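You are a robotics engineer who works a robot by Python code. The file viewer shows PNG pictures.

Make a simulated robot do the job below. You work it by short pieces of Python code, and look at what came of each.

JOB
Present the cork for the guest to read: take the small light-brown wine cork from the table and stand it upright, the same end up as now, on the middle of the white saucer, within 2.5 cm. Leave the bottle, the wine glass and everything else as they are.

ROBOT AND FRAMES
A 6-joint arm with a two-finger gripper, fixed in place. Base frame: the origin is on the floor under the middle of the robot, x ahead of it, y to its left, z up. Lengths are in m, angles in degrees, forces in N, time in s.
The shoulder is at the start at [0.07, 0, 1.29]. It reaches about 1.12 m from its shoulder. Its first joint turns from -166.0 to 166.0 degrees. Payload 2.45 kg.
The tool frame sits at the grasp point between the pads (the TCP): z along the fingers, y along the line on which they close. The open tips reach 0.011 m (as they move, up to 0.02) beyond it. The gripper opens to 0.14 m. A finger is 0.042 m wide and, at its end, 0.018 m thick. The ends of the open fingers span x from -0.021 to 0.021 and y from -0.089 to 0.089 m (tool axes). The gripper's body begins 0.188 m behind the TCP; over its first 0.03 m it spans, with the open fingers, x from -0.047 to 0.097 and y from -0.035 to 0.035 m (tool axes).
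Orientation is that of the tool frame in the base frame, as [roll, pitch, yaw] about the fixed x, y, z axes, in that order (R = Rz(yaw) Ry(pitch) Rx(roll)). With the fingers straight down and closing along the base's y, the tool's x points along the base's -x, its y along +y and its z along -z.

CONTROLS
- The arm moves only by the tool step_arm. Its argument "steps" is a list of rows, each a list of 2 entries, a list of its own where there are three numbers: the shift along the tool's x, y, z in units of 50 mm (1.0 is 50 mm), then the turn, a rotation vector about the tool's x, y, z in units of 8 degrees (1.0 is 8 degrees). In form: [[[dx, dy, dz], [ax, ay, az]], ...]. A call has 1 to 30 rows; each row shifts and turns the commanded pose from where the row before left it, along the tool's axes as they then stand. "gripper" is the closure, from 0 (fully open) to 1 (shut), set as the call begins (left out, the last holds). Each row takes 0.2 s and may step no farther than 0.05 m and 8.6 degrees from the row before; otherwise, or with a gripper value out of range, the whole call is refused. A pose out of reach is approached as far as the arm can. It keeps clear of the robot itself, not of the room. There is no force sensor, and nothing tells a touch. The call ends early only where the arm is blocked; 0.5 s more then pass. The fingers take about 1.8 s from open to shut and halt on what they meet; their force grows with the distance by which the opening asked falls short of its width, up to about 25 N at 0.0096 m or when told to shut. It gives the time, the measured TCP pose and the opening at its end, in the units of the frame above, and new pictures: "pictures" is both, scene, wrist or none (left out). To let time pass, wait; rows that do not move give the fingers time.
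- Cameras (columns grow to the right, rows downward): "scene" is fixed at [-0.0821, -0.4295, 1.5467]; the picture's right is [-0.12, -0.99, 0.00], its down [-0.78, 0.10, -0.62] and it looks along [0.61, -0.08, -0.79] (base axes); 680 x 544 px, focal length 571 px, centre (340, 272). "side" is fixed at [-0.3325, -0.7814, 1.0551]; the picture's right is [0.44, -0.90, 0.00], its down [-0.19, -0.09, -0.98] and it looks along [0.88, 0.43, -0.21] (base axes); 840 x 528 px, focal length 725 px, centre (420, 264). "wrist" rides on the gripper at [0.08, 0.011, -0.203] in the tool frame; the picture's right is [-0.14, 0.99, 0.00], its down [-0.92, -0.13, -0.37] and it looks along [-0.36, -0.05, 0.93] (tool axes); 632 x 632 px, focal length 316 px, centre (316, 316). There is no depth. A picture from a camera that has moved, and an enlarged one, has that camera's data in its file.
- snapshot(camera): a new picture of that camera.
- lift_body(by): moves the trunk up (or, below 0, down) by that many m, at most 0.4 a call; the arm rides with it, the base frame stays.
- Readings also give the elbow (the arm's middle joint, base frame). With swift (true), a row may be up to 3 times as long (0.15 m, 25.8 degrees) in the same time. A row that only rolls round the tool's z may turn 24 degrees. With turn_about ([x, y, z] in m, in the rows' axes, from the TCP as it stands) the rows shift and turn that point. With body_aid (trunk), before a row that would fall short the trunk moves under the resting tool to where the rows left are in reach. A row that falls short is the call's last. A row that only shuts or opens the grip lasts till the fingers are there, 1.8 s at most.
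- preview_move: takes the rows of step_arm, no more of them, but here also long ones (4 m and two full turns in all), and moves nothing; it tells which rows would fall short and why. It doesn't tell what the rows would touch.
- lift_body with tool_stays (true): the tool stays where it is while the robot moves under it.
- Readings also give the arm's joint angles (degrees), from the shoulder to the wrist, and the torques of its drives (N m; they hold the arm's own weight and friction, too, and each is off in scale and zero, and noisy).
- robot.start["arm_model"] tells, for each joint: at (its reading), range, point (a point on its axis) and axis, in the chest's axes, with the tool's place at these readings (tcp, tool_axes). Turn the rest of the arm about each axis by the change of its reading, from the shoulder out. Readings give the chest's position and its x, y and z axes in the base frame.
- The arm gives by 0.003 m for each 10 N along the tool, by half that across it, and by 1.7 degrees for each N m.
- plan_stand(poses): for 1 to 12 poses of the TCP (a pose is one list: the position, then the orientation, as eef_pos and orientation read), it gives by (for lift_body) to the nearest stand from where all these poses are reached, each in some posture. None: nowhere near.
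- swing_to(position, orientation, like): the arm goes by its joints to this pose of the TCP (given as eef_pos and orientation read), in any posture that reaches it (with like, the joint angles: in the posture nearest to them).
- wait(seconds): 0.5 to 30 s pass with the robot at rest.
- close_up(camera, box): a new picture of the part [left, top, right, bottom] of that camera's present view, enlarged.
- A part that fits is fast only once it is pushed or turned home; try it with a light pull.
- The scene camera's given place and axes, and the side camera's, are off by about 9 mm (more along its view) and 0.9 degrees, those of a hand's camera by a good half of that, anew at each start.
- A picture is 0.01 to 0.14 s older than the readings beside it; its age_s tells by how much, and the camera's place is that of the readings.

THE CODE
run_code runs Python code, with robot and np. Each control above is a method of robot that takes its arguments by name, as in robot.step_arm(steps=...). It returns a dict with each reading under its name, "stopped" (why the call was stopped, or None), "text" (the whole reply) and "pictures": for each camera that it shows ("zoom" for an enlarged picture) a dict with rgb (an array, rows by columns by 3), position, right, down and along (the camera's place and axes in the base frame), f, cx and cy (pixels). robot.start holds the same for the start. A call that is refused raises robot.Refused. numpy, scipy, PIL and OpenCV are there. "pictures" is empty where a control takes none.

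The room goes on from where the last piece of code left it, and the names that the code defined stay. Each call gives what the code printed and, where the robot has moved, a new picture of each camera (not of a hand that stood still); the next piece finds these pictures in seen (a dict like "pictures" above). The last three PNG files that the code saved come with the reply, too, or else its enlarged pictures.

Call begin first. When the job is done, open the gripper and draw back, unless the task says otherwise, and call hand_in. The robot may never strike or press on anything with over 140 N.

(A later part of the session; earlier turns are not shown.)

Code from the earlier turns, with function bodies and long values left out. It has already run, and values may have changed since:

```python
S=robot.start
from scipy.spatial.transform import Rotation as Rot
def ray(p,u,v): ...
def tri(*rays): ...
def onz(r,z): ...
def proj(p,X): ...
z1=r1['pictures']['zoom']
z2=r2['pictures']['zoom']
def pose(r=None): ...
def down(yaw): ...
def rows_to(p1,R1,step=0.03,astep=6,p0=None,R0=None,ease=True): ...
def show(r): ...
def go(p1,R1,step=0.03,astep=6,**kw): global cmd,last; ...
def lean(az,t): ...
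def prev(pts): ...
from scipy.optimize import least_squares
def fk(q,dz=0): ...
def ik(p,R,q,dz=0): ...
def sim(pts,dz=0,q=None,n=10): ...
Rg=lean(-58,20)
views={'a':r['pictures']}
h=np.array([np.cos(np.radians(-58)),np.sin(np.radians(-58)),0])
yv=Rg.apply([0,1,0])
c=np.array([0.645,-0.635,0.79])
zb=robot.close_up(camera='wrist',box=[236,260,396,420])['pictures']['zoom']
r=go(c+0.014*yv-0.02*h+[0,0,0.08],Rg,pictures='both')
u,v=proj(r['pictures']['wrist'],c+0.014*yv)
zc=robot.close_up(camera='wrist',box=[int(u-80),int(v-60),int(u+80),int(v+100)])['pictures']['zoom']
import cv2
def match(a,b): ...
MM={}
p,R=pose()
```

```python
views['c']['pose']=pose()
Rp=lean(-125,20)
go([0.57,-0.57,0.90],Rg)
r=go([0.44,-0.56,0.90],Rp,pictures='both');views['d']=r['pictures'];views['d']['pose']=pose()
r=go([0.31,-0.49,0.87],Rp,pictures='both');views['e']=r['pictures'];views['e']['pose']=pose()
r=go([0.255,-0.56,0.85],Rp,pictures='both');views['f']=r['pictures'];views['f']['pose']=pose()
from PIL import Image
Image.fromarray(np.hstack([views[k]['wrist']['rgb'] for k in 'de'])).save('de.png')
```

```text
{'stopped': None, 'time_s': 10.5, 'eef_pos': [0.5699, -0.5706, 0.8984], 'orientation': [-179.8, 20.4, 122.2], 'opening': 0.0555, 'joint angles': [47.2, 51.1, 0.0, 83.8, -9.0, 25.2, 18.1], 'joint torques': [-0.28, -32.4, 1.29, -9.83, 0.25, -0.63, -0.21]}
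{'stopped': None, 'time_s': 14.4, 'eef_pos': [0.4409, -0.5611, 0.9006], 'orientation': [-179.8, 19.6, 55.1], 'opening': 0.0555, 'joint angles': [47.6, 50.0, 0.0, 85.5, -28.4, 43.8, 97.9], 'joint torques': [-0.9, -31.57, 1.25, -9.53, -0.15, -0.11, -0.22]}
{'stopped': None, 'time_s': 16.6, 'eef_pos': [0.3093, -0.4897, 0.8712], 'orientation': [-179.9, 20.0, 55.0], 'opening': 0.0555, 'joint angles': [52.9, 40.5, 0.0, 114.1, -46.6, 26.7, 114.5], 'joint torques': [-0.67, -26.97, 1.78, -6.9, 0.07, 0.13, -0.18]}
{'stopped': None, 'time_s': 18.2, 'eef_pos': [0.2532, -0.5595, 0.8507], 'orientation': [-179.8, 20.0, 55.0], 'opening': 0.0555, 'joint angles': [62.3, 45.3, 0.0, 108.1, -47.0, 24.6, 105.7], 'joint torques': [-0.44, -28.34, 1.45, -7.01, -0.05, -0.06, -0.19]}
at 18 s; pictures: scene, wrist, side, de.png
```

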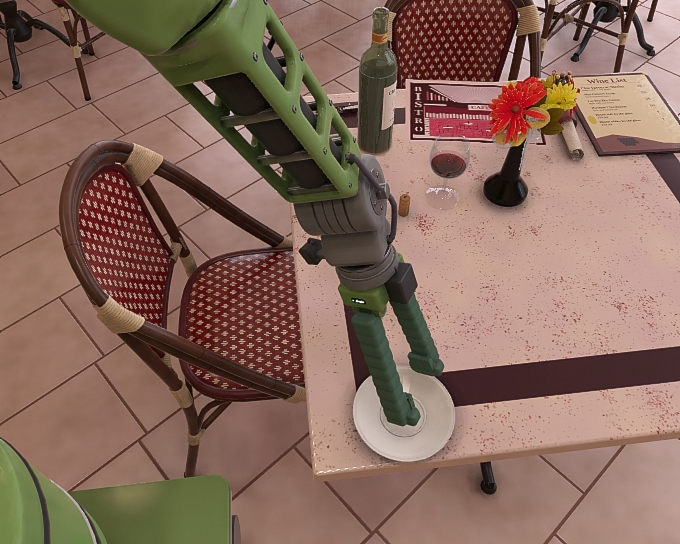

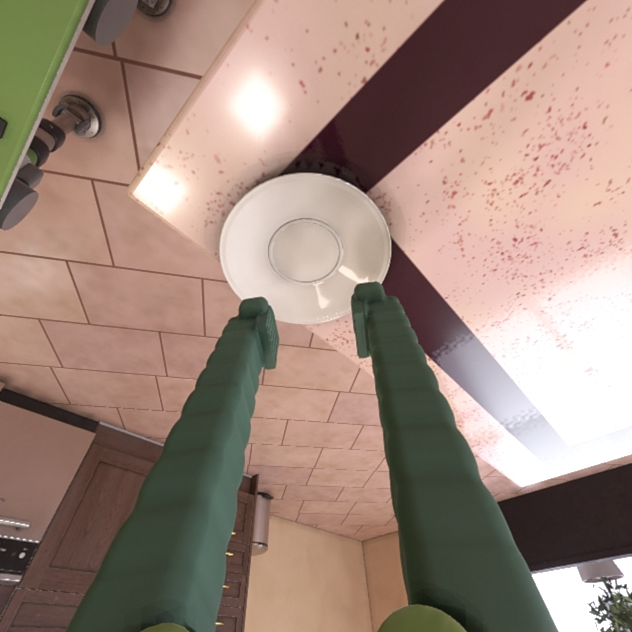

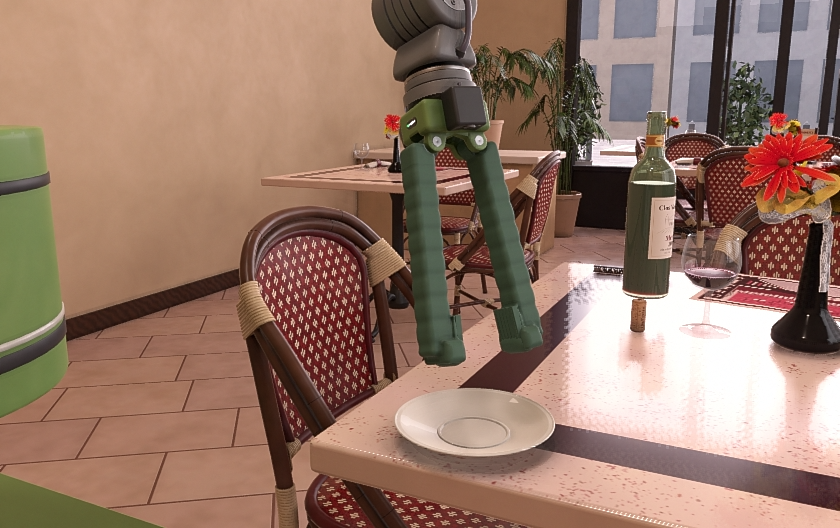

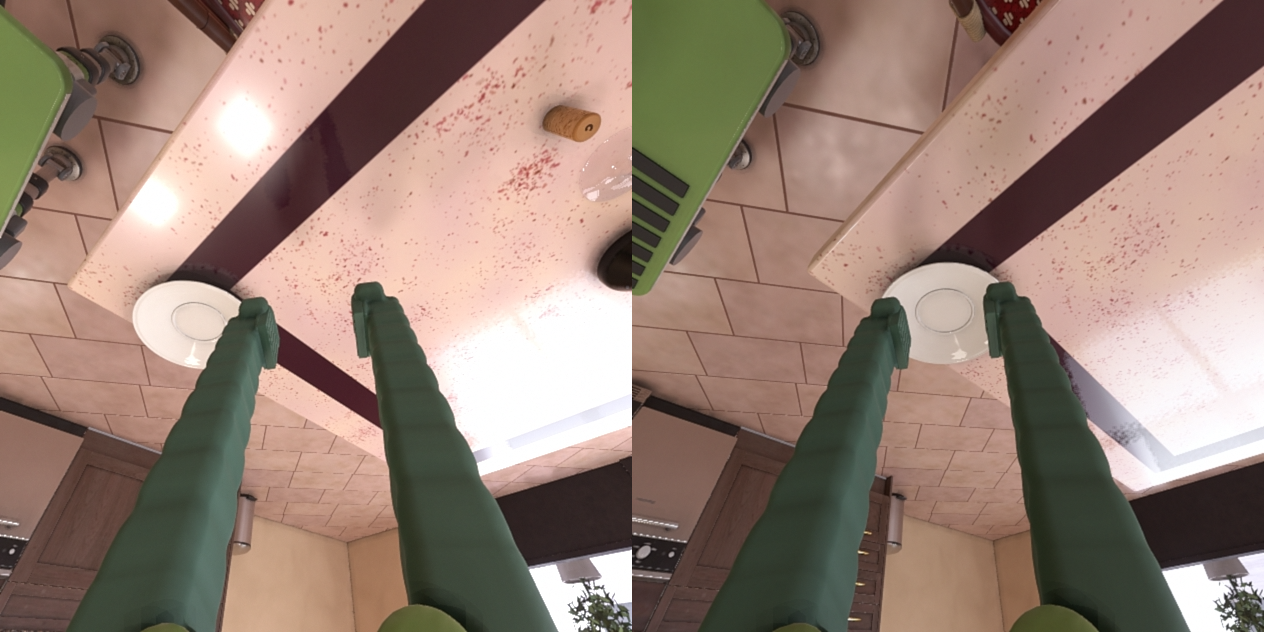

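```python
zf=robot.close_up(camera='wrist',box=[206,150,406,350])['pictures']['zoom']
zsf=robot.close_up(camera='side',box=[380,290,580,470])['pictures']['zoom']
cams={k:views[k]['wrist'] for k in 'abcdef'};cams['s']=S['pictures']['wrist']
cams['scene']=S['pictures']['scene']
gx=np.arange(0.19,0.9,0.0007);gy=np.arange(-0.95,-0.42,0.0007)
GX,GY=np.meshgrid(gx,gy)
def projN(p,X):
    q=X-p['position'];w=q@p['along']
    return np.stack([p['cx']+p['f']*(q@p['right'])/w,p['cy']+p['f']*(q@p['down'])/w],-1)
def ortho(p,z=0.752):
    U=projN(p,np.stack([GX,GY,GX*0+z],-1)).astype(np.float32)-0.5
    return cv2.remap(p['rgb'],U[...,0],U[...,1],cv2.INTER_CUBIC)
O={k:cv2.cvtColor(ortho(p),cv2.COLOR_RGB2GRAY).astype(np.float32) for k,p in cams.items()}
H={k:cv2.GaussianBlur(o,(0,0),1.5)-cv2.GaussianBlur(o,(0,0),7) for k,o in O.items()}
import itertools
pairs=[]
W=30;Sx=32
for a,b in itertools.combinations(cams,2):
    A=[];B=[]
    for i in range(W+Sx,len(gy)-W-Sx,36):
        for j in range(W+Sx,len(gx)-W-Sx,36):
            if O[a][i-W:i+W+1,j-W:j+W+1].min()<95: continue
            t=H[a][i-W:i+W+1,j-W:j+W+1]
            if t.std()<1: continue
            m=cv2.matchTemplate(H[b][i-W-Sx:i+W+Sx+1,j-W-Sx:j+W+Sx+1],t,cv2.TM_CCOEFF_NORMED)
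            _,mx,_,(x,y)=cv2.minMaxLoc(m)
            if mx<0.7 or min(x,y)<1 or max(x,y)>2*Sx-1: continue
            dx=0.5*(m[y,x-1]-m[y,x+1])/(m[y,x-1]-2*mx+m[y,x+1]);dy=0.5*(m[y-1,x]-m[y+1,x])/(m[y-1,x]-2*mx+m[y+1,x])
            A.append([gx[j],gy[i],0.752]);B.append([gx[j]+(x+dx-Sx)*0.0007,gy[i]+(y+dy-Sx)*0.0007,0.752])
    if len(A)>3:
        A=np.array(A);B=np.array(B);pairs.append((a,b,projN(cams[a],A),projN(cams[b],B)));print(a,b,len(A),np.median(B-A,0).round(4)[:2])
def corr(p,x,xv=None):
    C=np.c_[p['right'],p['down'],p['along']];q=dict(p)
    d=x if xv is None else x+xv
    q['position']=p['position']+C@d[:3];C=C@Rot.from_rotvec(d[3:]).as_matrix()
    q['right'],q['down'],q['along']=C.T;return q
def back(p,U,z):
    d=p['along']+np.outer((U[:,0]-p['cx'])/p['f'],p['right'])+np.outer((U[:,1]-p['cy'])/p['f'],p['down'])
    return p['position']+d*((z-p['position'][2])/d[:,2])[:,None]
wk=list('abcdefs')
def allc(x):
    C={k:corr(cams[k],x[:6],x[13+6*i:19+6*i]) for i,k in enumerate(wk)};C['scene']=corr(cams['scene'],x[6:12]);return C
def res(x):
    C=allc(x);r=[]
    for a,b,A,B in pairs:
        e=(back(C[a],A,x[12])-back(C[b],B,x[12]))[:,:2]/0.0007
        n=np.linalg.norm(e,axis=1,keepdims=True)
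        r.append((e/np.sqrt(1+n**2/4)**0.8).ravel())
    r+=[x[:3]/0.004,x[3:6]/0.007,x[6:9]/0.008,x[9:12]/0.012,(x[13:].reshape(-1,6)/np.array([.0005]*3+[.002]*3)).ravel()]
    return np.concatenate(r)
x0=np.zeros(13+42);x0[12]=0.752
sol=least_squares(res,x0,x_scale=0.01);X=sol.x
print(X[:6].round(4),X[6:12].round(4),X[12],np.sqrt(np.mean(sol.fun**2)))
print(np.sqrt(np.diag(np.linalg.inv(sol.jac.T@sol.jac)))[:13].round(4))
print(X[13:].reshape(-1,6).round(4))
```

```text
a b 101 [0.0005 0.0018]
a c 90 [-0.0005  0.0011]
a d 73 [-0.011   0.0038]
a e 84 [-0.0097  0.0016]
a f 64 [-0.0098  0.005 ]
a s 85 [0.0059 0.0118]
a scene 132 [-0.0059 -0.0012]
b c 67 [-0.0007 -0.0009]
b d 41 [-0.0108  0.0018]
b e 70 [-0.0101 -0.0008]
b f 54 [-0.0106  0.0025]
b s 72 [0.0052 0.0106]
b scene 92 [-0.0065 -0.0026]
c d 58 [-0.0102  0.0026]
c e 57 [-0.0089  0.0003]
c f 39 [-0.0095  0.003 ]
c s 61 [0.0056 0.0126]
c scene 94 [-0.0061 -0.0017]
d e 60 [ 0.0012 -0.0003]
d f 40 [0.0007 0.0031]
d s 62 [0.0155 0.0104]
d scene 110 [ 0.0036 -0.0046]
e f 78 [0.0001 0.004 ]
e s 75 [0.0156 0.0109]
e scene 94 [ 0.0047 -0.0017]
f s 69 [0.0161 0.0067]
f scene 82 [ 0.0051 -0.0053]
s scene 116 [-0.0115 -0.0144]
[ 0.0039 -0.0035 -0.0059  0.0085 -0.0094  0.0017] [-0.0038  0.0075 -0.0091  0.009  -0.0096 -0.0006] 0.7541565958362934 0.7027032479984743
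[0.0004 0.0014 0.0019 0.0008 0.0014 0.0017 0.0012 0.0019 0.0017 0.0007
 0.0013 0.0015 0.0027]
[[ 0.0002 -0.0004  0.0006  0.0004  0.0008 -0.0017]
 [ 0.      0.     -0.0009 -0.0012 -0.002   0.0005]
 [-0.0007  0.0002  0.0005  0.0013 -0.0005  0.0003]
 [-0.0002 -0.0001 -0.0007  0.0002 -0.      0.0022]
 [-0.0002 -0.0002  0.      0.0006  0.0007 -0.0008]
 [ 0.0007  0.0005 -0.     -0.      0.0007 -0.0004]
 [ 0.0002 -0.0001  0.0004 -0.0007 -0.0006  0.0001]]
at 18 s; pictures: 028_zoom.png, 029_zoom.png
```

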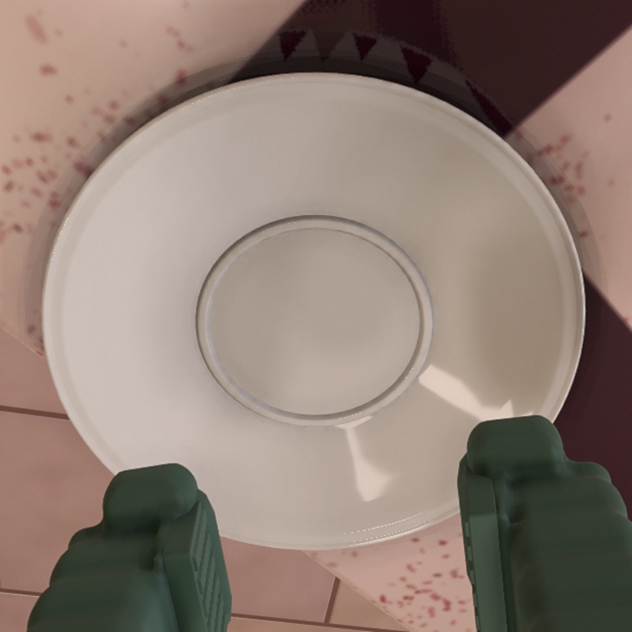

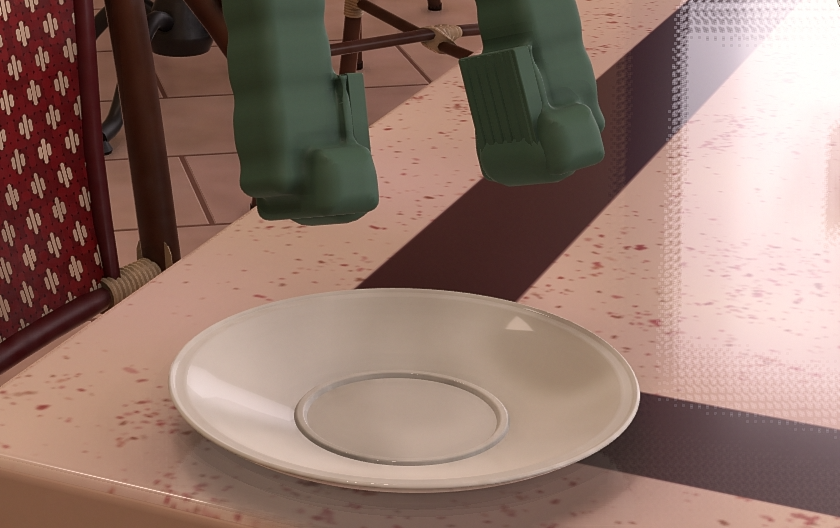

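```python
xv={k:X[13+6*i:19+6*i] for i,k in enumerate(wk)}
def cw(p,k=None): 
    # zoom shares axes with its camera?
    return corr(p,X[:6],xv[k] if k else None)
print(zb['along'],views['b']['wrist']['along'],zb['cx'],zb['cy'],zb['f'])
C=allc(X)
ZB,ZC,ZF,Z1=cw(zb,'b'),cw(zc,'c'),cw(zf,'f'),corr(z1,X[6:12])
print('top mark',tri(ray(ZB,444,443),ray(ZC,347,317),ray(Z1,268,325),ray(C['d'],588.5,129)))
print('top ctr',tri(ray(ZB,441,439),ray(ZC,345.5,314),ray(Z1,268,328)))
print('bot edge',tri(ray(ZB,424,300),ray(ZC,337,188)))
p,R=views['c']['pose']
print('TCP in zc',proj(ZC,p))
im=zc['rgb'].copy()
for sx in (-1,1):
  for sy in (-1,1):
    for z in (-0.02,0,0.02): cv2.circle(im,tuple(int(a) for a in proj(ZC,p+R.apply([0.021*sx,0.0278*sy,z]))),3,(255,255,0),-1)
Image.fromarray(im).save('o1.png')
zsc=robot.close_up(camera='scene',box=[340,360,470,464])['pictures']['zoom']
# ring: outer edge of the ridge, and the rim
ringF=np.array([[196,322],[433,318],[313,215],[318,427],[230,246],[400,243],[232,397],[402,392]],float)
rimF=np.array([[42,310],[585,305],[312,72],[305,549],[120,146],[508,143]],float)
ringE=np.array([[915.5-632,311],[973.5-632,310],[944-632,289],[945-632,333]],float)
for z in (0.754,0.758,0.762,0.766,0.770,0.774):
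    out=[]
    for cam,U in ((ZF,ringF),(C['e'],ringE),(ZF,rimF)):
        Q=back(cam,U,z)[:,:2];s=np.linalg.lstsq(np.c_[2*Q,np.ones(len(Q))],(Q**2).sum(1),rcond=None)[0]
        out.append(np.r_[s[:2],np.sqrt(s[2]+s[0]**2+s[1]**2)].round(4))
    print(z,*out,onz(ray(C['scene'],402.5,415.5),z)[:2],onz(ray(C['s'],153,169.5),z)[:2])
```

```text
[ 0.303  -0.5891 -0.7491] [ 0.303  -0.5891 -0.7491] 316.0 221.2 1246.9
top mark (array([ 0.6664, -0.6329,  0.7987]), [0.0004, 0.0001, 0.0002, 0.0005])
top ctr (array([ 0.6662, -0.633 ,  0.7974]), [0.0001, 0.0, 0.0002])
bot edge (array([ 0.6625, -0.6254,  0.7539]), [0.0002, 0.0002])
TCP in zc [323.4 434. ]
0.754 [ 0.2515 -0.5564  0.0353] [ 0.2501 -0.5572  0.0339] [ 0.2462 -0.5625  0.0804] [ 0.256  -0.5537] [ 0.2513 -0.5567]
0.758 [ 0.253  -0.5547  0.0348] [ 0.2523 -0.5547  0.0335] [ 0.2478 -0.5608  0.0792] [ 0.2542 -0.5531] [ 0.2518 -0.5548]
0.762 [ 0.2546 -0.553   0.0342] [ 0.2545 -0.5521  0.033 ] [ 0.2495 -0.559   0.0779] [ 0.2525 -0.5524] [ 0.2523 -0.5529]
0.766 [ 0.2561 -0.5513  0.0337] [ 0.2568 -0.5496  0.0325] [ 0.2511 -0.5572  0.0767] [ 0.2507 -0.5518] [ 0.2528 -0.5511]
0.77 [ 0.2577 -0.5497  0.0331] [ 0.259 -0.547  0.032] [ 0.2527 -0.5554  0.0755] [ 0.249  -0.5511] [ 0.2534 -0.5492]
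0.774 [ 0.2593 -0.548   0.0326] [ 0.2613 -0.5445  0.0315] [ 0.2544 -0.5537  0.0743] [ 0.2472 -0.5505] [ 0.2539 -0.5473]
at 18 s; pictures: o1.png
```

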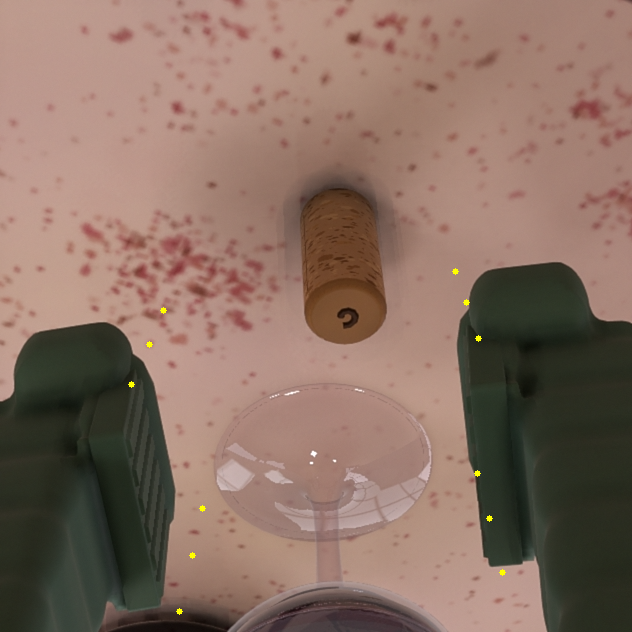

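```python
cork=np.array([0.6664,-0.633,0.786]);sau=np.array([0.2535,-0.5535])
go([0.44,-0.56,0.89],Rp)
go([0.58,-0.57,0.89],Rg,gripper=0.66)
r=go(cork+[0,0,0.05]-0.008*h,Rg,step=0.02,pictures='both')
def zooms(pt,hw=60):
    w=robot.close_up(camera='wrist',box=[246,250,386,390])['pictures']['zoom']
    u,v=proj(S['pictures']['side'],pt)
    s=robot.close_up(camera='side',box=[int(u-hw*1.4),int(v-hw),int(u+hw*1.4),int(v+hw*0.76)])['pictures']['zoom']
    return w,s
zw,zs=zooms(cork+[0,0,0.02])
print(proj(cw(zw),[0.6664,-0.633,0.798]),proj(cw(zw),pose()[0]))
```

```text
{'stopped': None, 'time_s': 20.9, 'eef_pos': [0.4406, -0.5602, 0.8905], 'orientation': [-179.9, 19.9, 54.9], 'opening': 0.0555, 'joint angles': [47.3, 50.9, 0.0, 85.8, -29.5, 43.0, 99.7], 'joint torques': [-0.36, -32.29, 1.62, -9.67, -0.2, -0.09, -0.13]}
{'stopped': None, 'time_s': 24.8, 'eef_pos': [0.5809, -0.5692, 0.8896], 'orientation': [-179.6, 20.2, 121.9], 'opening': 0.0474, 'joint angles': [46.3, 52.9, 0.0, 81.7, -10.1, 26.1, 20.2], 'joint torques': [-1.22, -33.28, 1.34, -9.63, 0.24, -0.64, -0.24]}
{'stopped': None, 'time_s': 27.1, 'eef_pos': [0.6631, -0.6278, 0.8354], 'orientation': [179.6, 20.1, 122.1], 'opening': 0.0474, 'joint angles': [45.2, 71.7, 0.0, 50.2, -6.5, 38.5, 17.0], 'joint torques': [-0.4, -38.07, 2.04, -10.89, 0.05, -0.67, -0.22]}
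[310.3 217.6] [315.1 333.4]
at 27 s; pictures: scene, wrist, side, 034_zoom.png, 035_zoom.png
```

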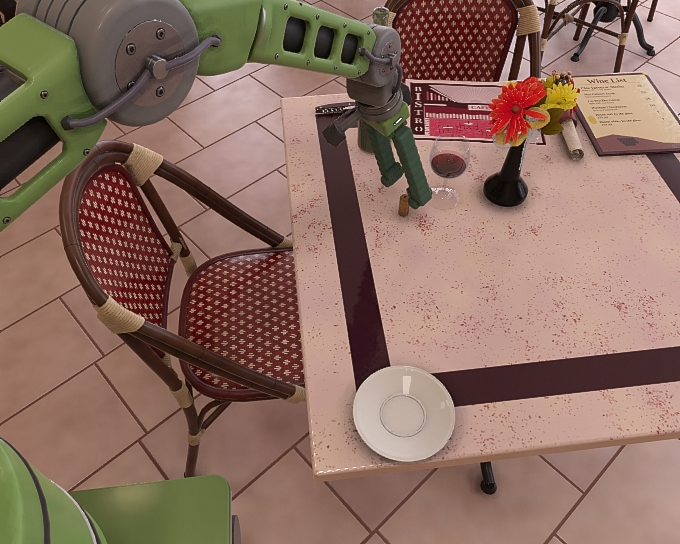

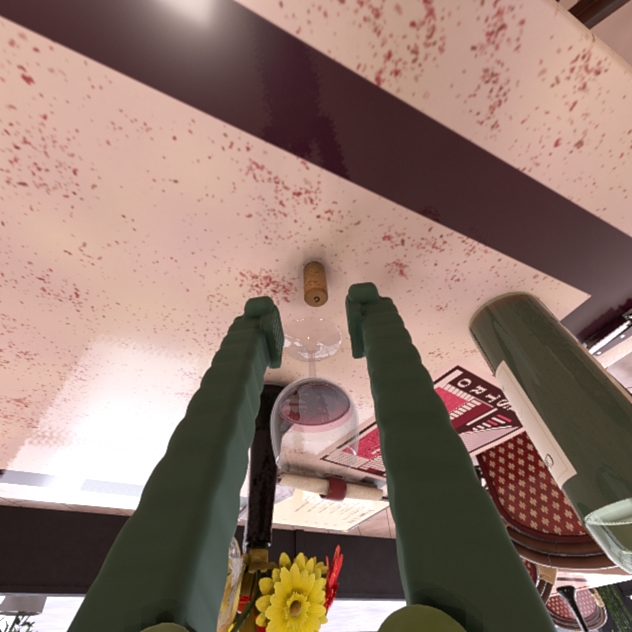

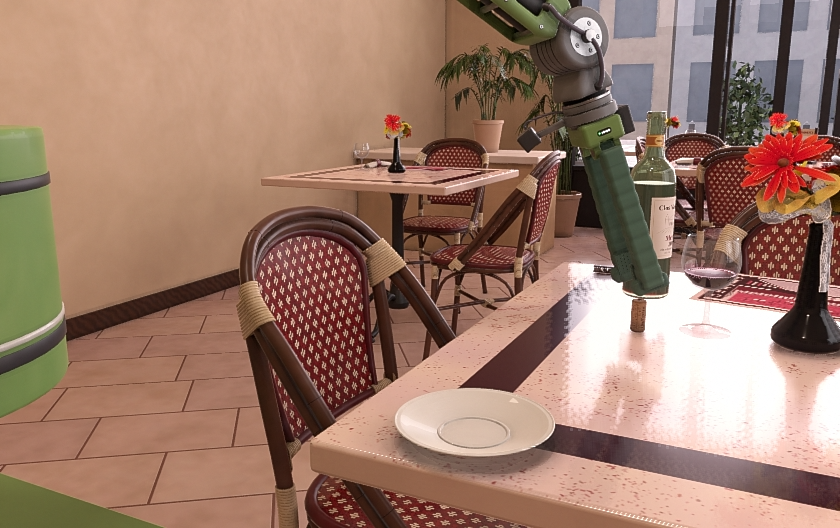

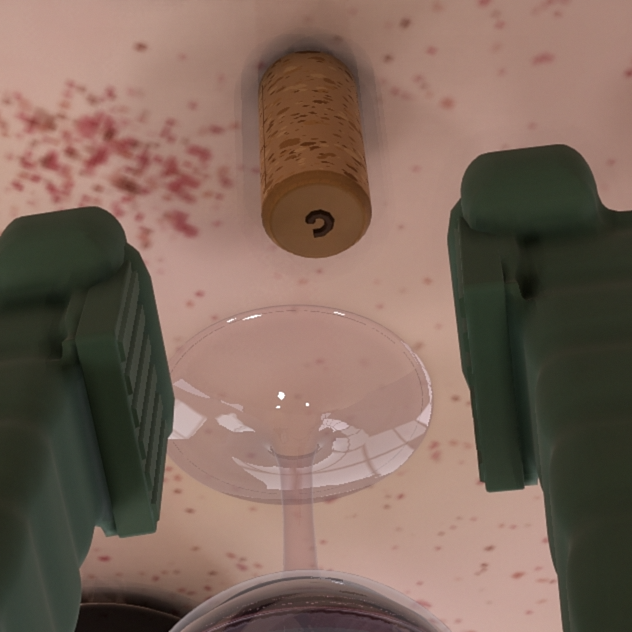

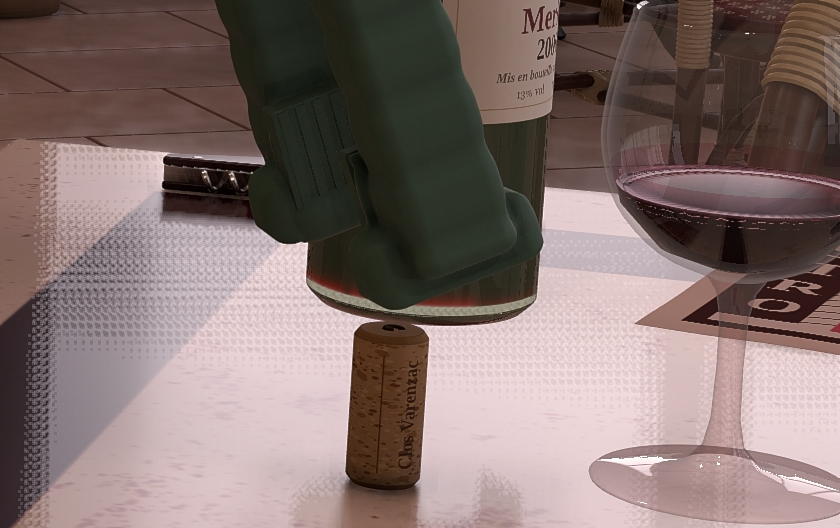

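```python
g=np.array([0.6664,-0.633,0.7825])+0.001*yv+0.001*h
r=go(g,Rg,step=0.012,pictures='both')
zw,zs=zooms(cork+[0,0,0.01])
print(g,proj(cw(zw),[0.6664,-0.633,0.798]),proj(cw(zw),pose()[0]))
```

```text
{'stopped': None, 'time_s': 29.0, 'eef_pos': [0.6683, -0.6325, 0.7826], 'orientation': [-179.9, 19.8, 122.3], 'opening': 0.0474, 'joint angles': [45.0, 79.2, 0.0, 42.3, -6.9, 39.4, 17.3], 'joint torques': [-0.36, -39.57, 1.57, -11.06, 0.0, -0.72, -0.17]}
[ 0.66777797 -0.63331813  0.7825    ] [308.1 401.7] [316.9 333.8]
at 29 s; pictures: scene, wrist, side, 038_zoom.png, 039_zoom.png
```

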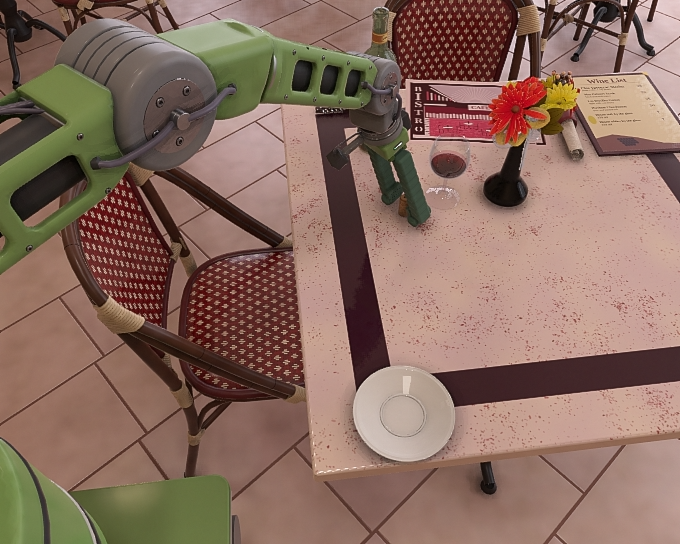

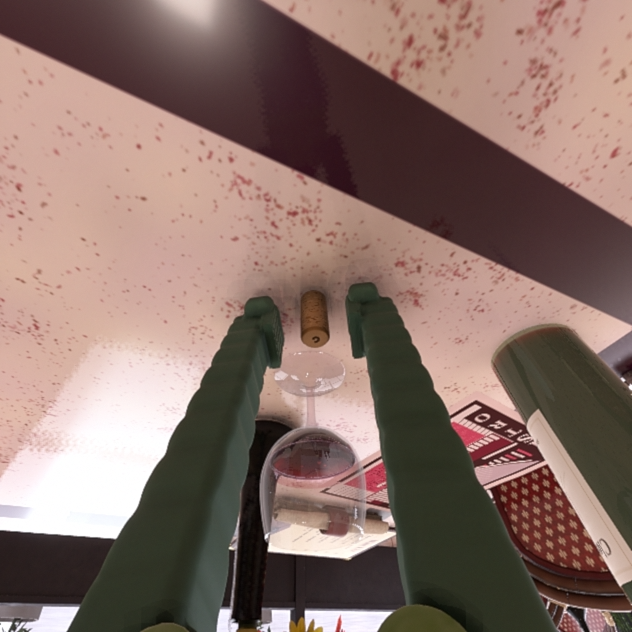

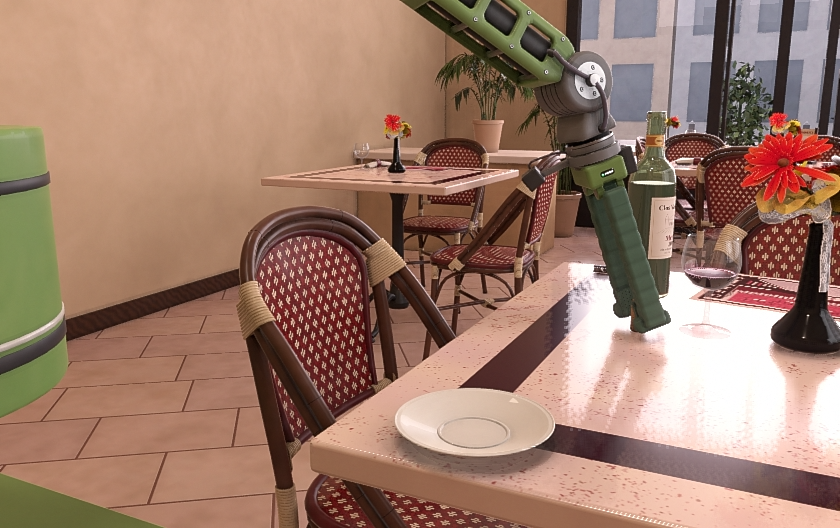

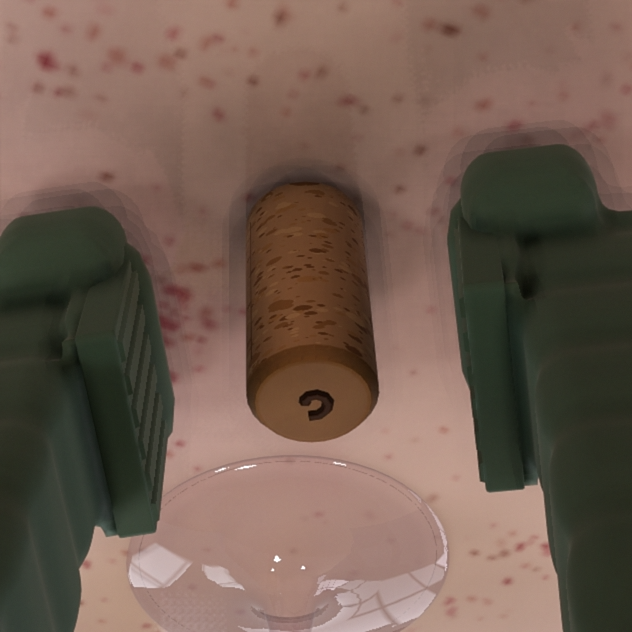

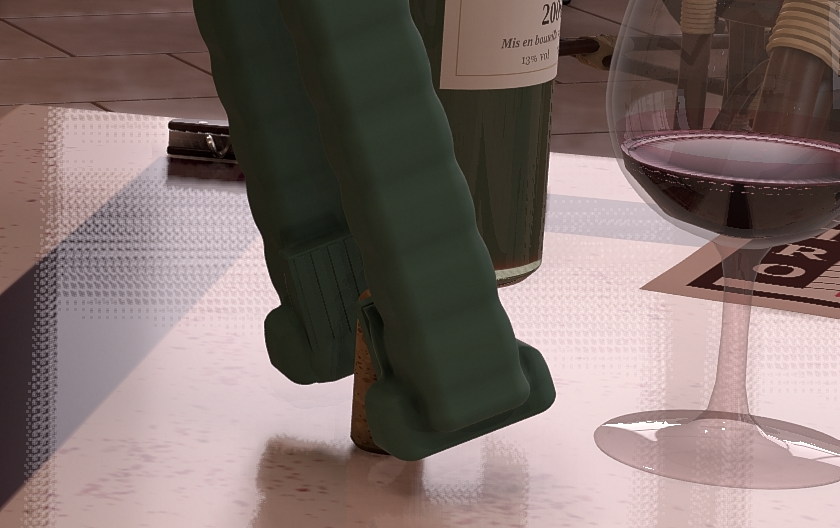

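```python
Z=[[0,0,0],[0,0,0]]
last=robot.step_arm(steps=[Z]*4,gripper=0.81);show(last)
last=robot.step_arm(steps=[Z]*6,gripper=0.9);show(last)
gp=pose()
zw1,zs1=zooms(cork+[0,0,0.01])
Image.fromarray(np.hstack([zw1['rgb'][:528],zs1['rgb']])).save('closed.png')
```

```text
{'stopped': None, 'time_s': 30.3, 'eef_pos': [0.6682, -0.6325, 0.7829], 'orientation': [-179.9, 19.8, 122.3], 'opening': 0.0262, 'joint angles': [45.0, 79.2, 0.0, 42.3, -6.9, 39.4, 17.3], 'joint torques': [-0.73, -38.41, 1.01, -11.45, 0.09, -0.67, -0.15]}
{'stopped': None, 'time_s': 32.3, 'eef_pos': [0.6682, -0.6325, 0.7828], 'orientation': [-179.9, 19.8, 122.3], 'opening': 0.0202, 'joint angles': [45.0, 79.2, 0.0, 42.3, -6.9, 39.4, 17.3], 'joint torques': [-1.0, -38.23, 1.71, -11.36, 0.1, -0.62, -0.15]}
at 32 s; pictures: scene, wrist, side, closed.png
```

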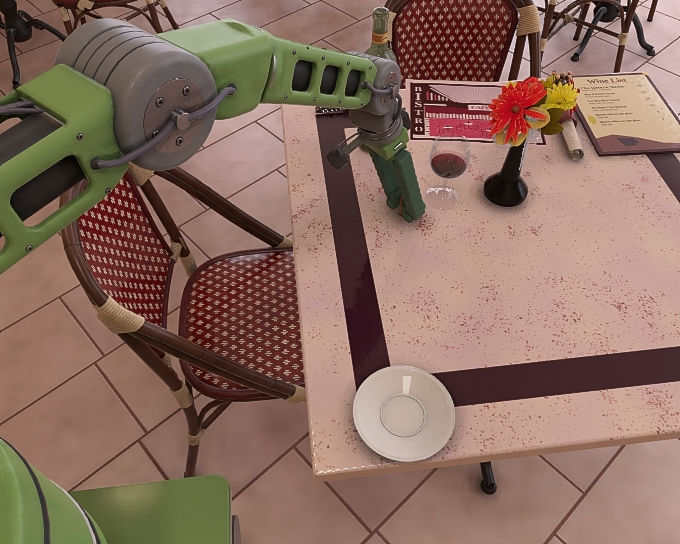

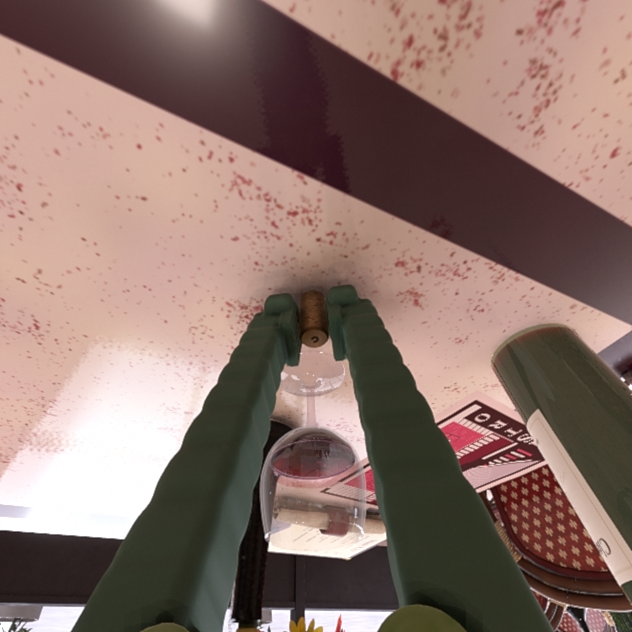

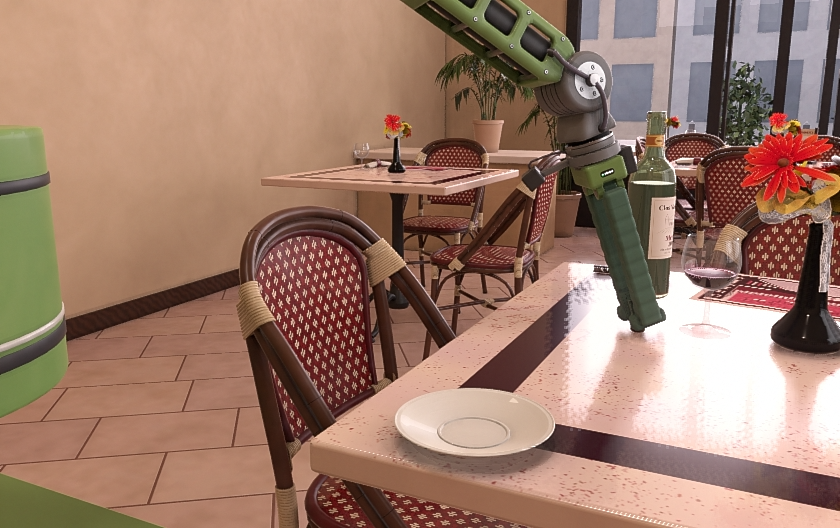

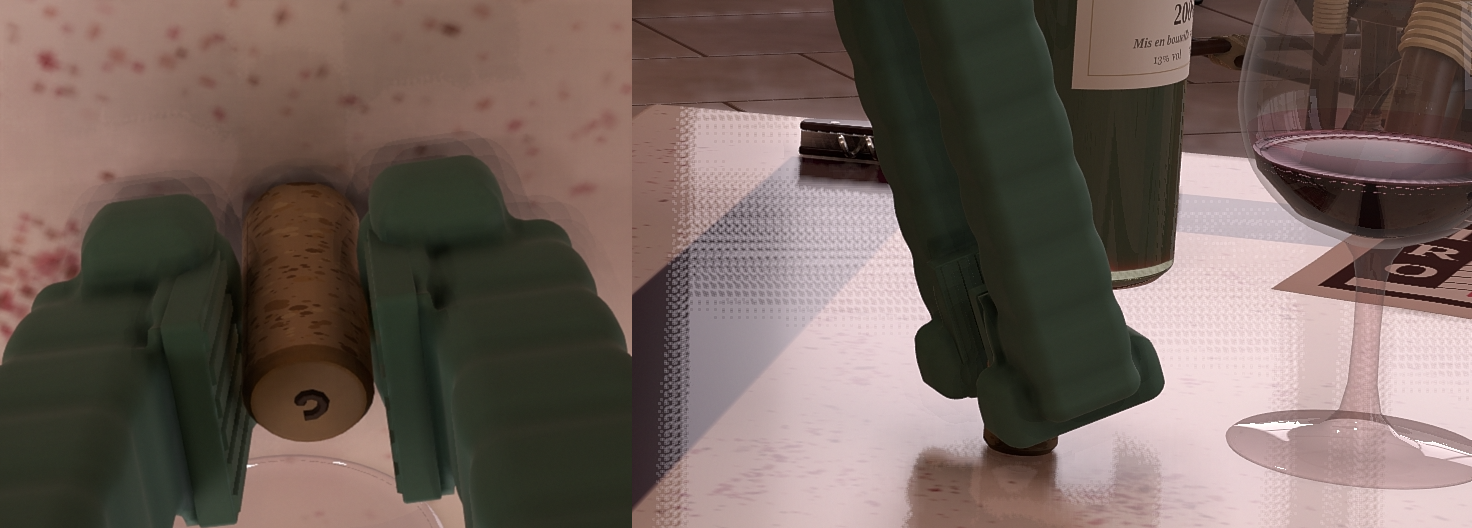

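```python
go(g+[0,0,0.04]-0.01*h,Rg,step=0.015)
go([0.58,-0.57,0.87],Rg,step=0.025)
# same lean as at the grasp, turned about the vertical only
Rz=Rot.from_euler('z',-67,degrees=True);Rp2=Rz*gp[1]
off=Rz.apply(gp[0]-np.array([0.6664,-0.633,0.754]))   # TCP relative to the cork's foot
go([0.44,-0.56,0.87],Rp2,step=0.025)
foot=np.array([0.2535,-0.5535,0.760])
go(foot+off+[0,0,0.07],Rp2,step=0.025)
r=go(foot+off+[0,0,0.02],Rp2,step=0.015,pictures='both')
zw2=robot.close_up(camera='wrist',box=[246,250,386,390])['pictures']['zoom']
zs2=robot.close_up(camera='side',box=[404,365,544,453])['pictures']['zoom']
print(off)
```

```text
{'stopped': None, 'time_s': 33.6, 'eef_pos': [0.6625, -0.6261, 0.8241], 'orientation': [-179.9, 19.9, 121.7], 'opening': 0.0202, 'joint angles': [44.9, 72.9, 0.0, 49.5, -7.4, 38.5, 18.4], 'joint torques': [-1.24, -37.49, 1.21, -10.52, 0.17, -0.66, -0.27]}
{'stopped': None, 'time_s': 35.7, 'eef_pos': [0.5782, -0.568, 0.8658], 'orientation': [180.0, 20.1, 122.2], 'opening': 0.0202, 'joint angles': [46.6, 54.6, 0.0, 82.3, -9.6, 23.5, 19.3], 'joint torques': [-0.37, -34.37, 1.24, -9.32, 0.15, -0.6, -0.1]}
{'stopped': None, 'time_s': 39.5, 'eef_pos': [0.4403, -0.5603, 0.8719], 'orientation': [179.9, 19.9, 55.3], 'opening': 0.0202, 'joint angles': [47.4, 52.5, 0.0, 86.1, -30.6, 40.9, 100.5], 'joint torques': [-0.66, -31.52, 1.55, -9.09, -0.02, 0.07, -0.18]}
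{'stopped': None, 'time_s': 42.4, 'eef_pos': [0.2545, -0.5543, 0.8581], 'orientation': [-179.6, 20.0, 55.1], 'opening': 0.0202, 'joint angles': [62.0, 44.1, 0.0, 108.8, -45.7, 25.1, 104.4], 'joint torques': [0.15, -28.1, 1.51, -6.94, 0.09, -0.03, -0.21]}
{'stopped': None, 'time_s': 44.0, 'eef_pos': [0.2558, -0.5556, 0.8073], 'orientation': [179.4, 19.7, 55.3], 'opening': 0.0202, 'joint angles': [62.3, 49.7, 0.0, 108.1, -55.4, 20.9, 114.4], 'joint torques': [-1.01, -28.78, 1.68, -6.41, -0.16, 0.11, -0.16]}
[ 0.00116357 -0.00146154  0.0288    ]
at 44 s; pictures: scene, wrist, side, 051_zoom.png, 052_zoom.png
```

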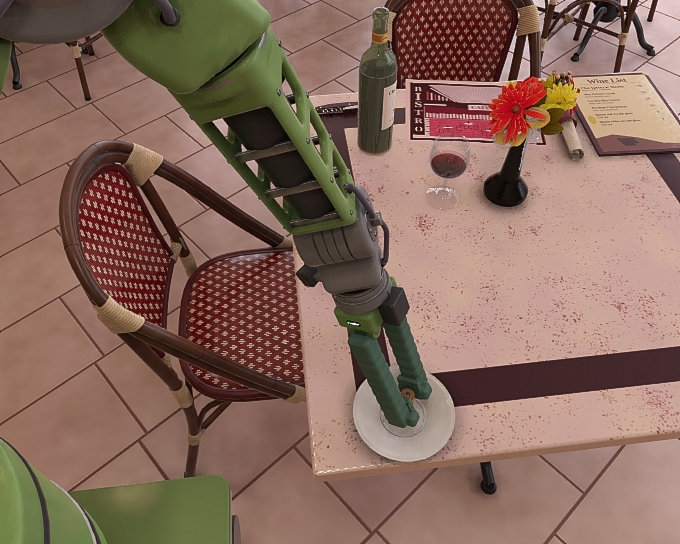

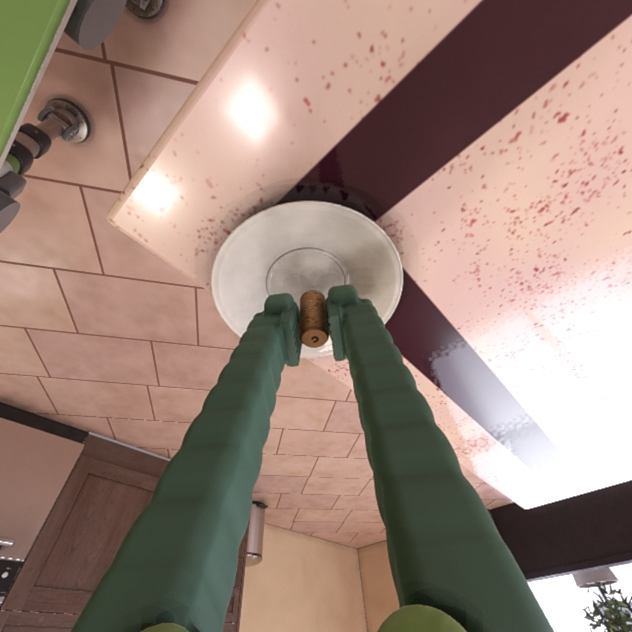

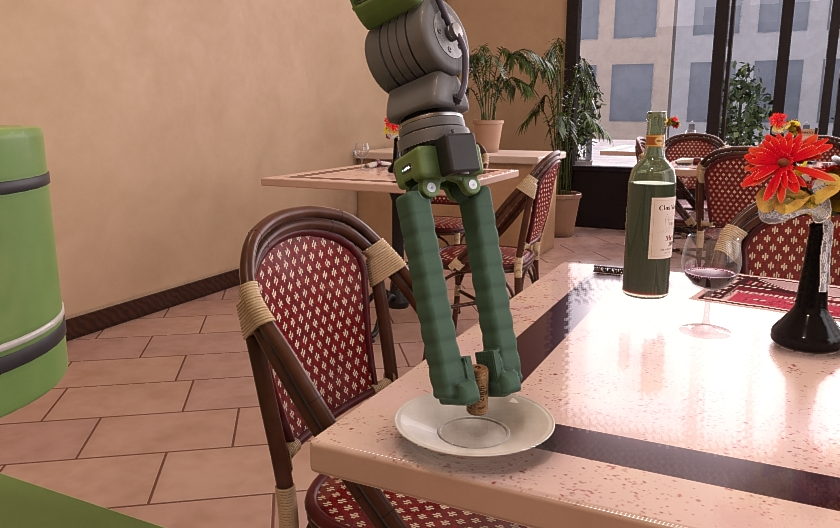

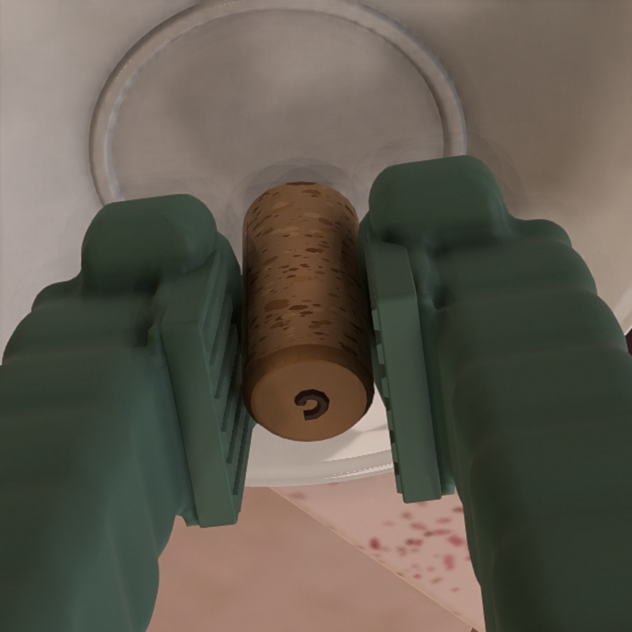

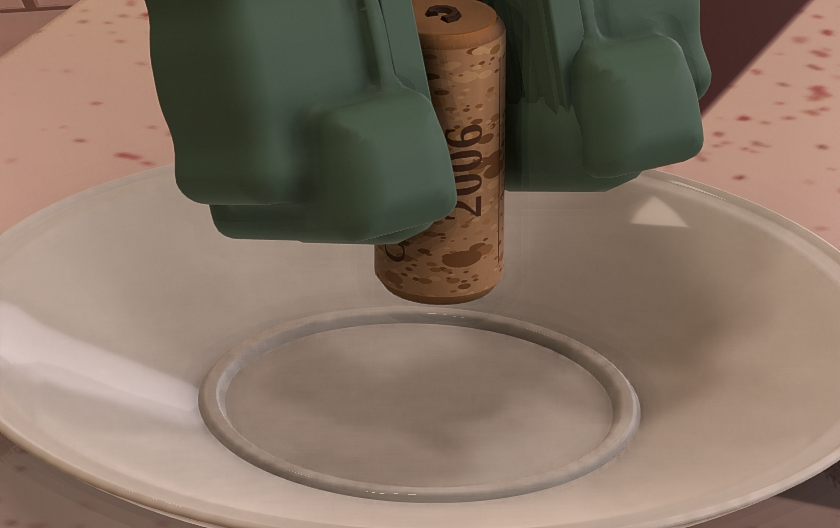

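```python
foot=np.array([0.2530,-0.5522,0.760])
r=go(foot+off+[0,0,0.004],Rp2,step=0.006)
zw3=robot.close_up(camera='wrist',box=[246,230,386,370])['pictures']['zoom']
zs3=robot.close_up(camera='side',box=[404,365,544,453])['pictures']['zoom']
```

```text
{'stopped': None, 'time_s': 45.3, 'eef_pos': [0.2545, -0.5531, 0.7937], 'orientation': [-179.7, 19.4, 55.1], 'opening': 0.0202, 'joint angles': [62.2, 51.5, 0.0, 107.3, -56.1, 21.1, 115.7], 'joint torques': [-0.69, -28.68, 1.59, -6.48, 0.1, 0.12, -0.22]}
at 45 s; pictures: scene, wrist, side, 055_zoom.png, 056_zoom.png
```

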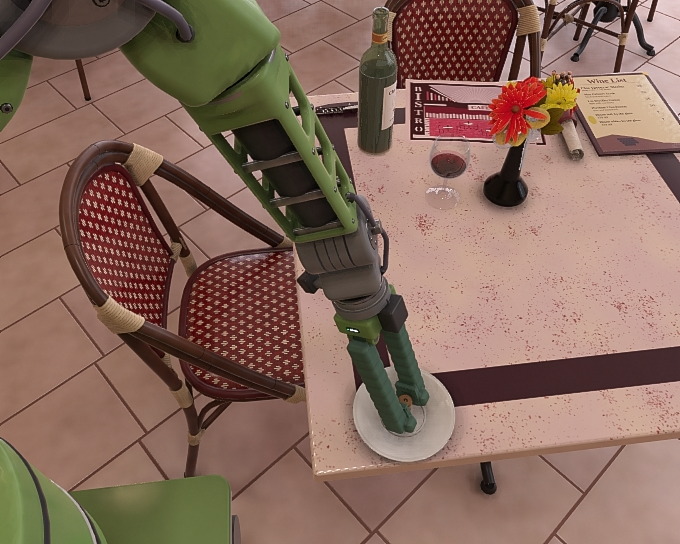

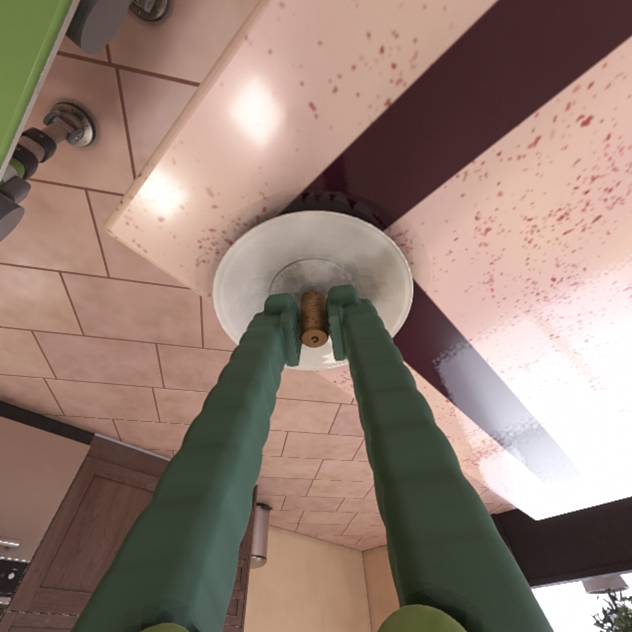

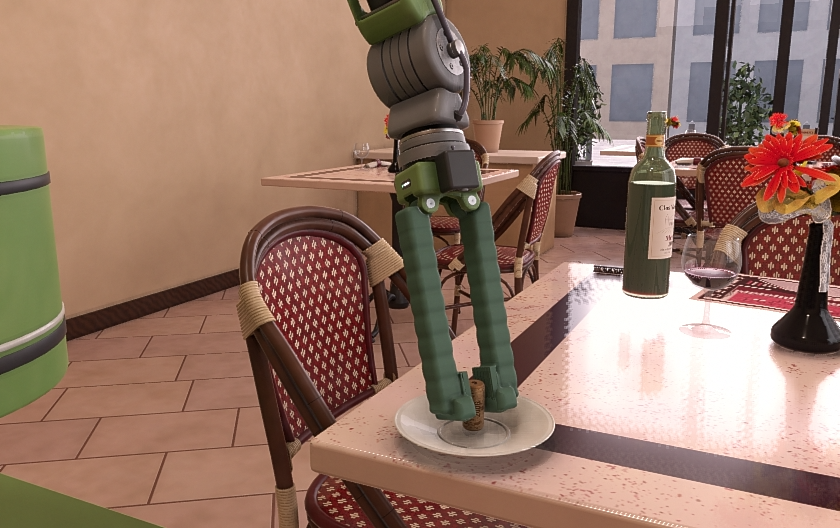

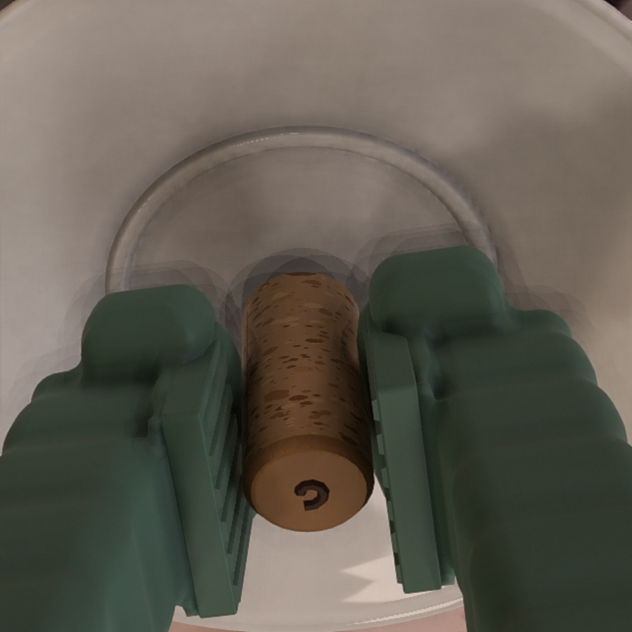

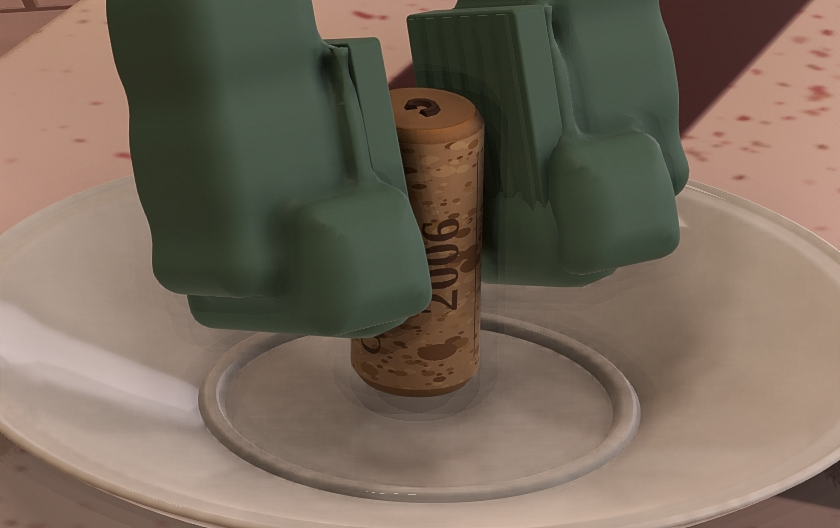

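```python
def rel(d,n=2,**kw):
    global last
    p,R=pose()
    last=robot.step_arm(steps=[[(R.inv().apply(np.array(d)/n)/0.05).tolist(),[0,0,0]]]*n+[Z],**kw);show(last);return last
G=lambda z:cv2.cvtColor(z['rgb'],cv2.COLOR_RGB2GRAY).astype(np.float32)
def track(z,ref,box):
    l,t,r_,b=box;m=cv2.matchTemplate(G(z),G(ref)[t:b,l:r_],cv2.TM_CCOEFF_NORMED);_,mx,_,(x,y)=cv2.minMaxLoc(m);return x-l,y-t,round(mx,2)
ims=[]
for d in (0.0035,0.0015):
    rel([0,0,-d])
    z=robot.close_up(camera='side',box=[404,365,544,453])['pictures']['zoom']
    print('cork',track(z,zs3,(432,200,476,370)),'finger',track(z,zs3,(520,110,690,250)))
    ims.append(z['rgb'][100:,170:690])
Image.fromarray(np.hstack(ims)).save('desc.png')
```

```text
{'stopped': None, 'time_s': 46.0, 'eef_pos': [0.254, -0.5532, 0.7907], 'orientation': [-179.7, 19.4, 55.1], 'opening': 0.0202, 'joint angles': [62.2, 51.9, 0.0, 107.1, -56.5, 21.0, 116.0], 'joint torques': [-0.76, -29.54, 1.49, -5.96, 0.07, -0.01, -0.15]}
cork (2, 19, 0.96) finger (2, 18, 0.89)
{'stopped': None, 'time_s': 46.7, 'eef_pos': [0.2542, -0.5524, 0.7889], 'orientation': [-179.7, 19.4, 55.1], 'opening': 0.0202, 'joint angles': [62.2, 52.1, 0.0, 107.1, -56.8, 20.9, 116.3], 'joint torques': [-0.49, -29.07, 1.3, -5.87, 0.11, 0.03, -0.21]}
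cork (1, 28, 0.98) finger (1, 28, 0.86)
at 47 s; pictures: scene, wrist, side, desc.png
```

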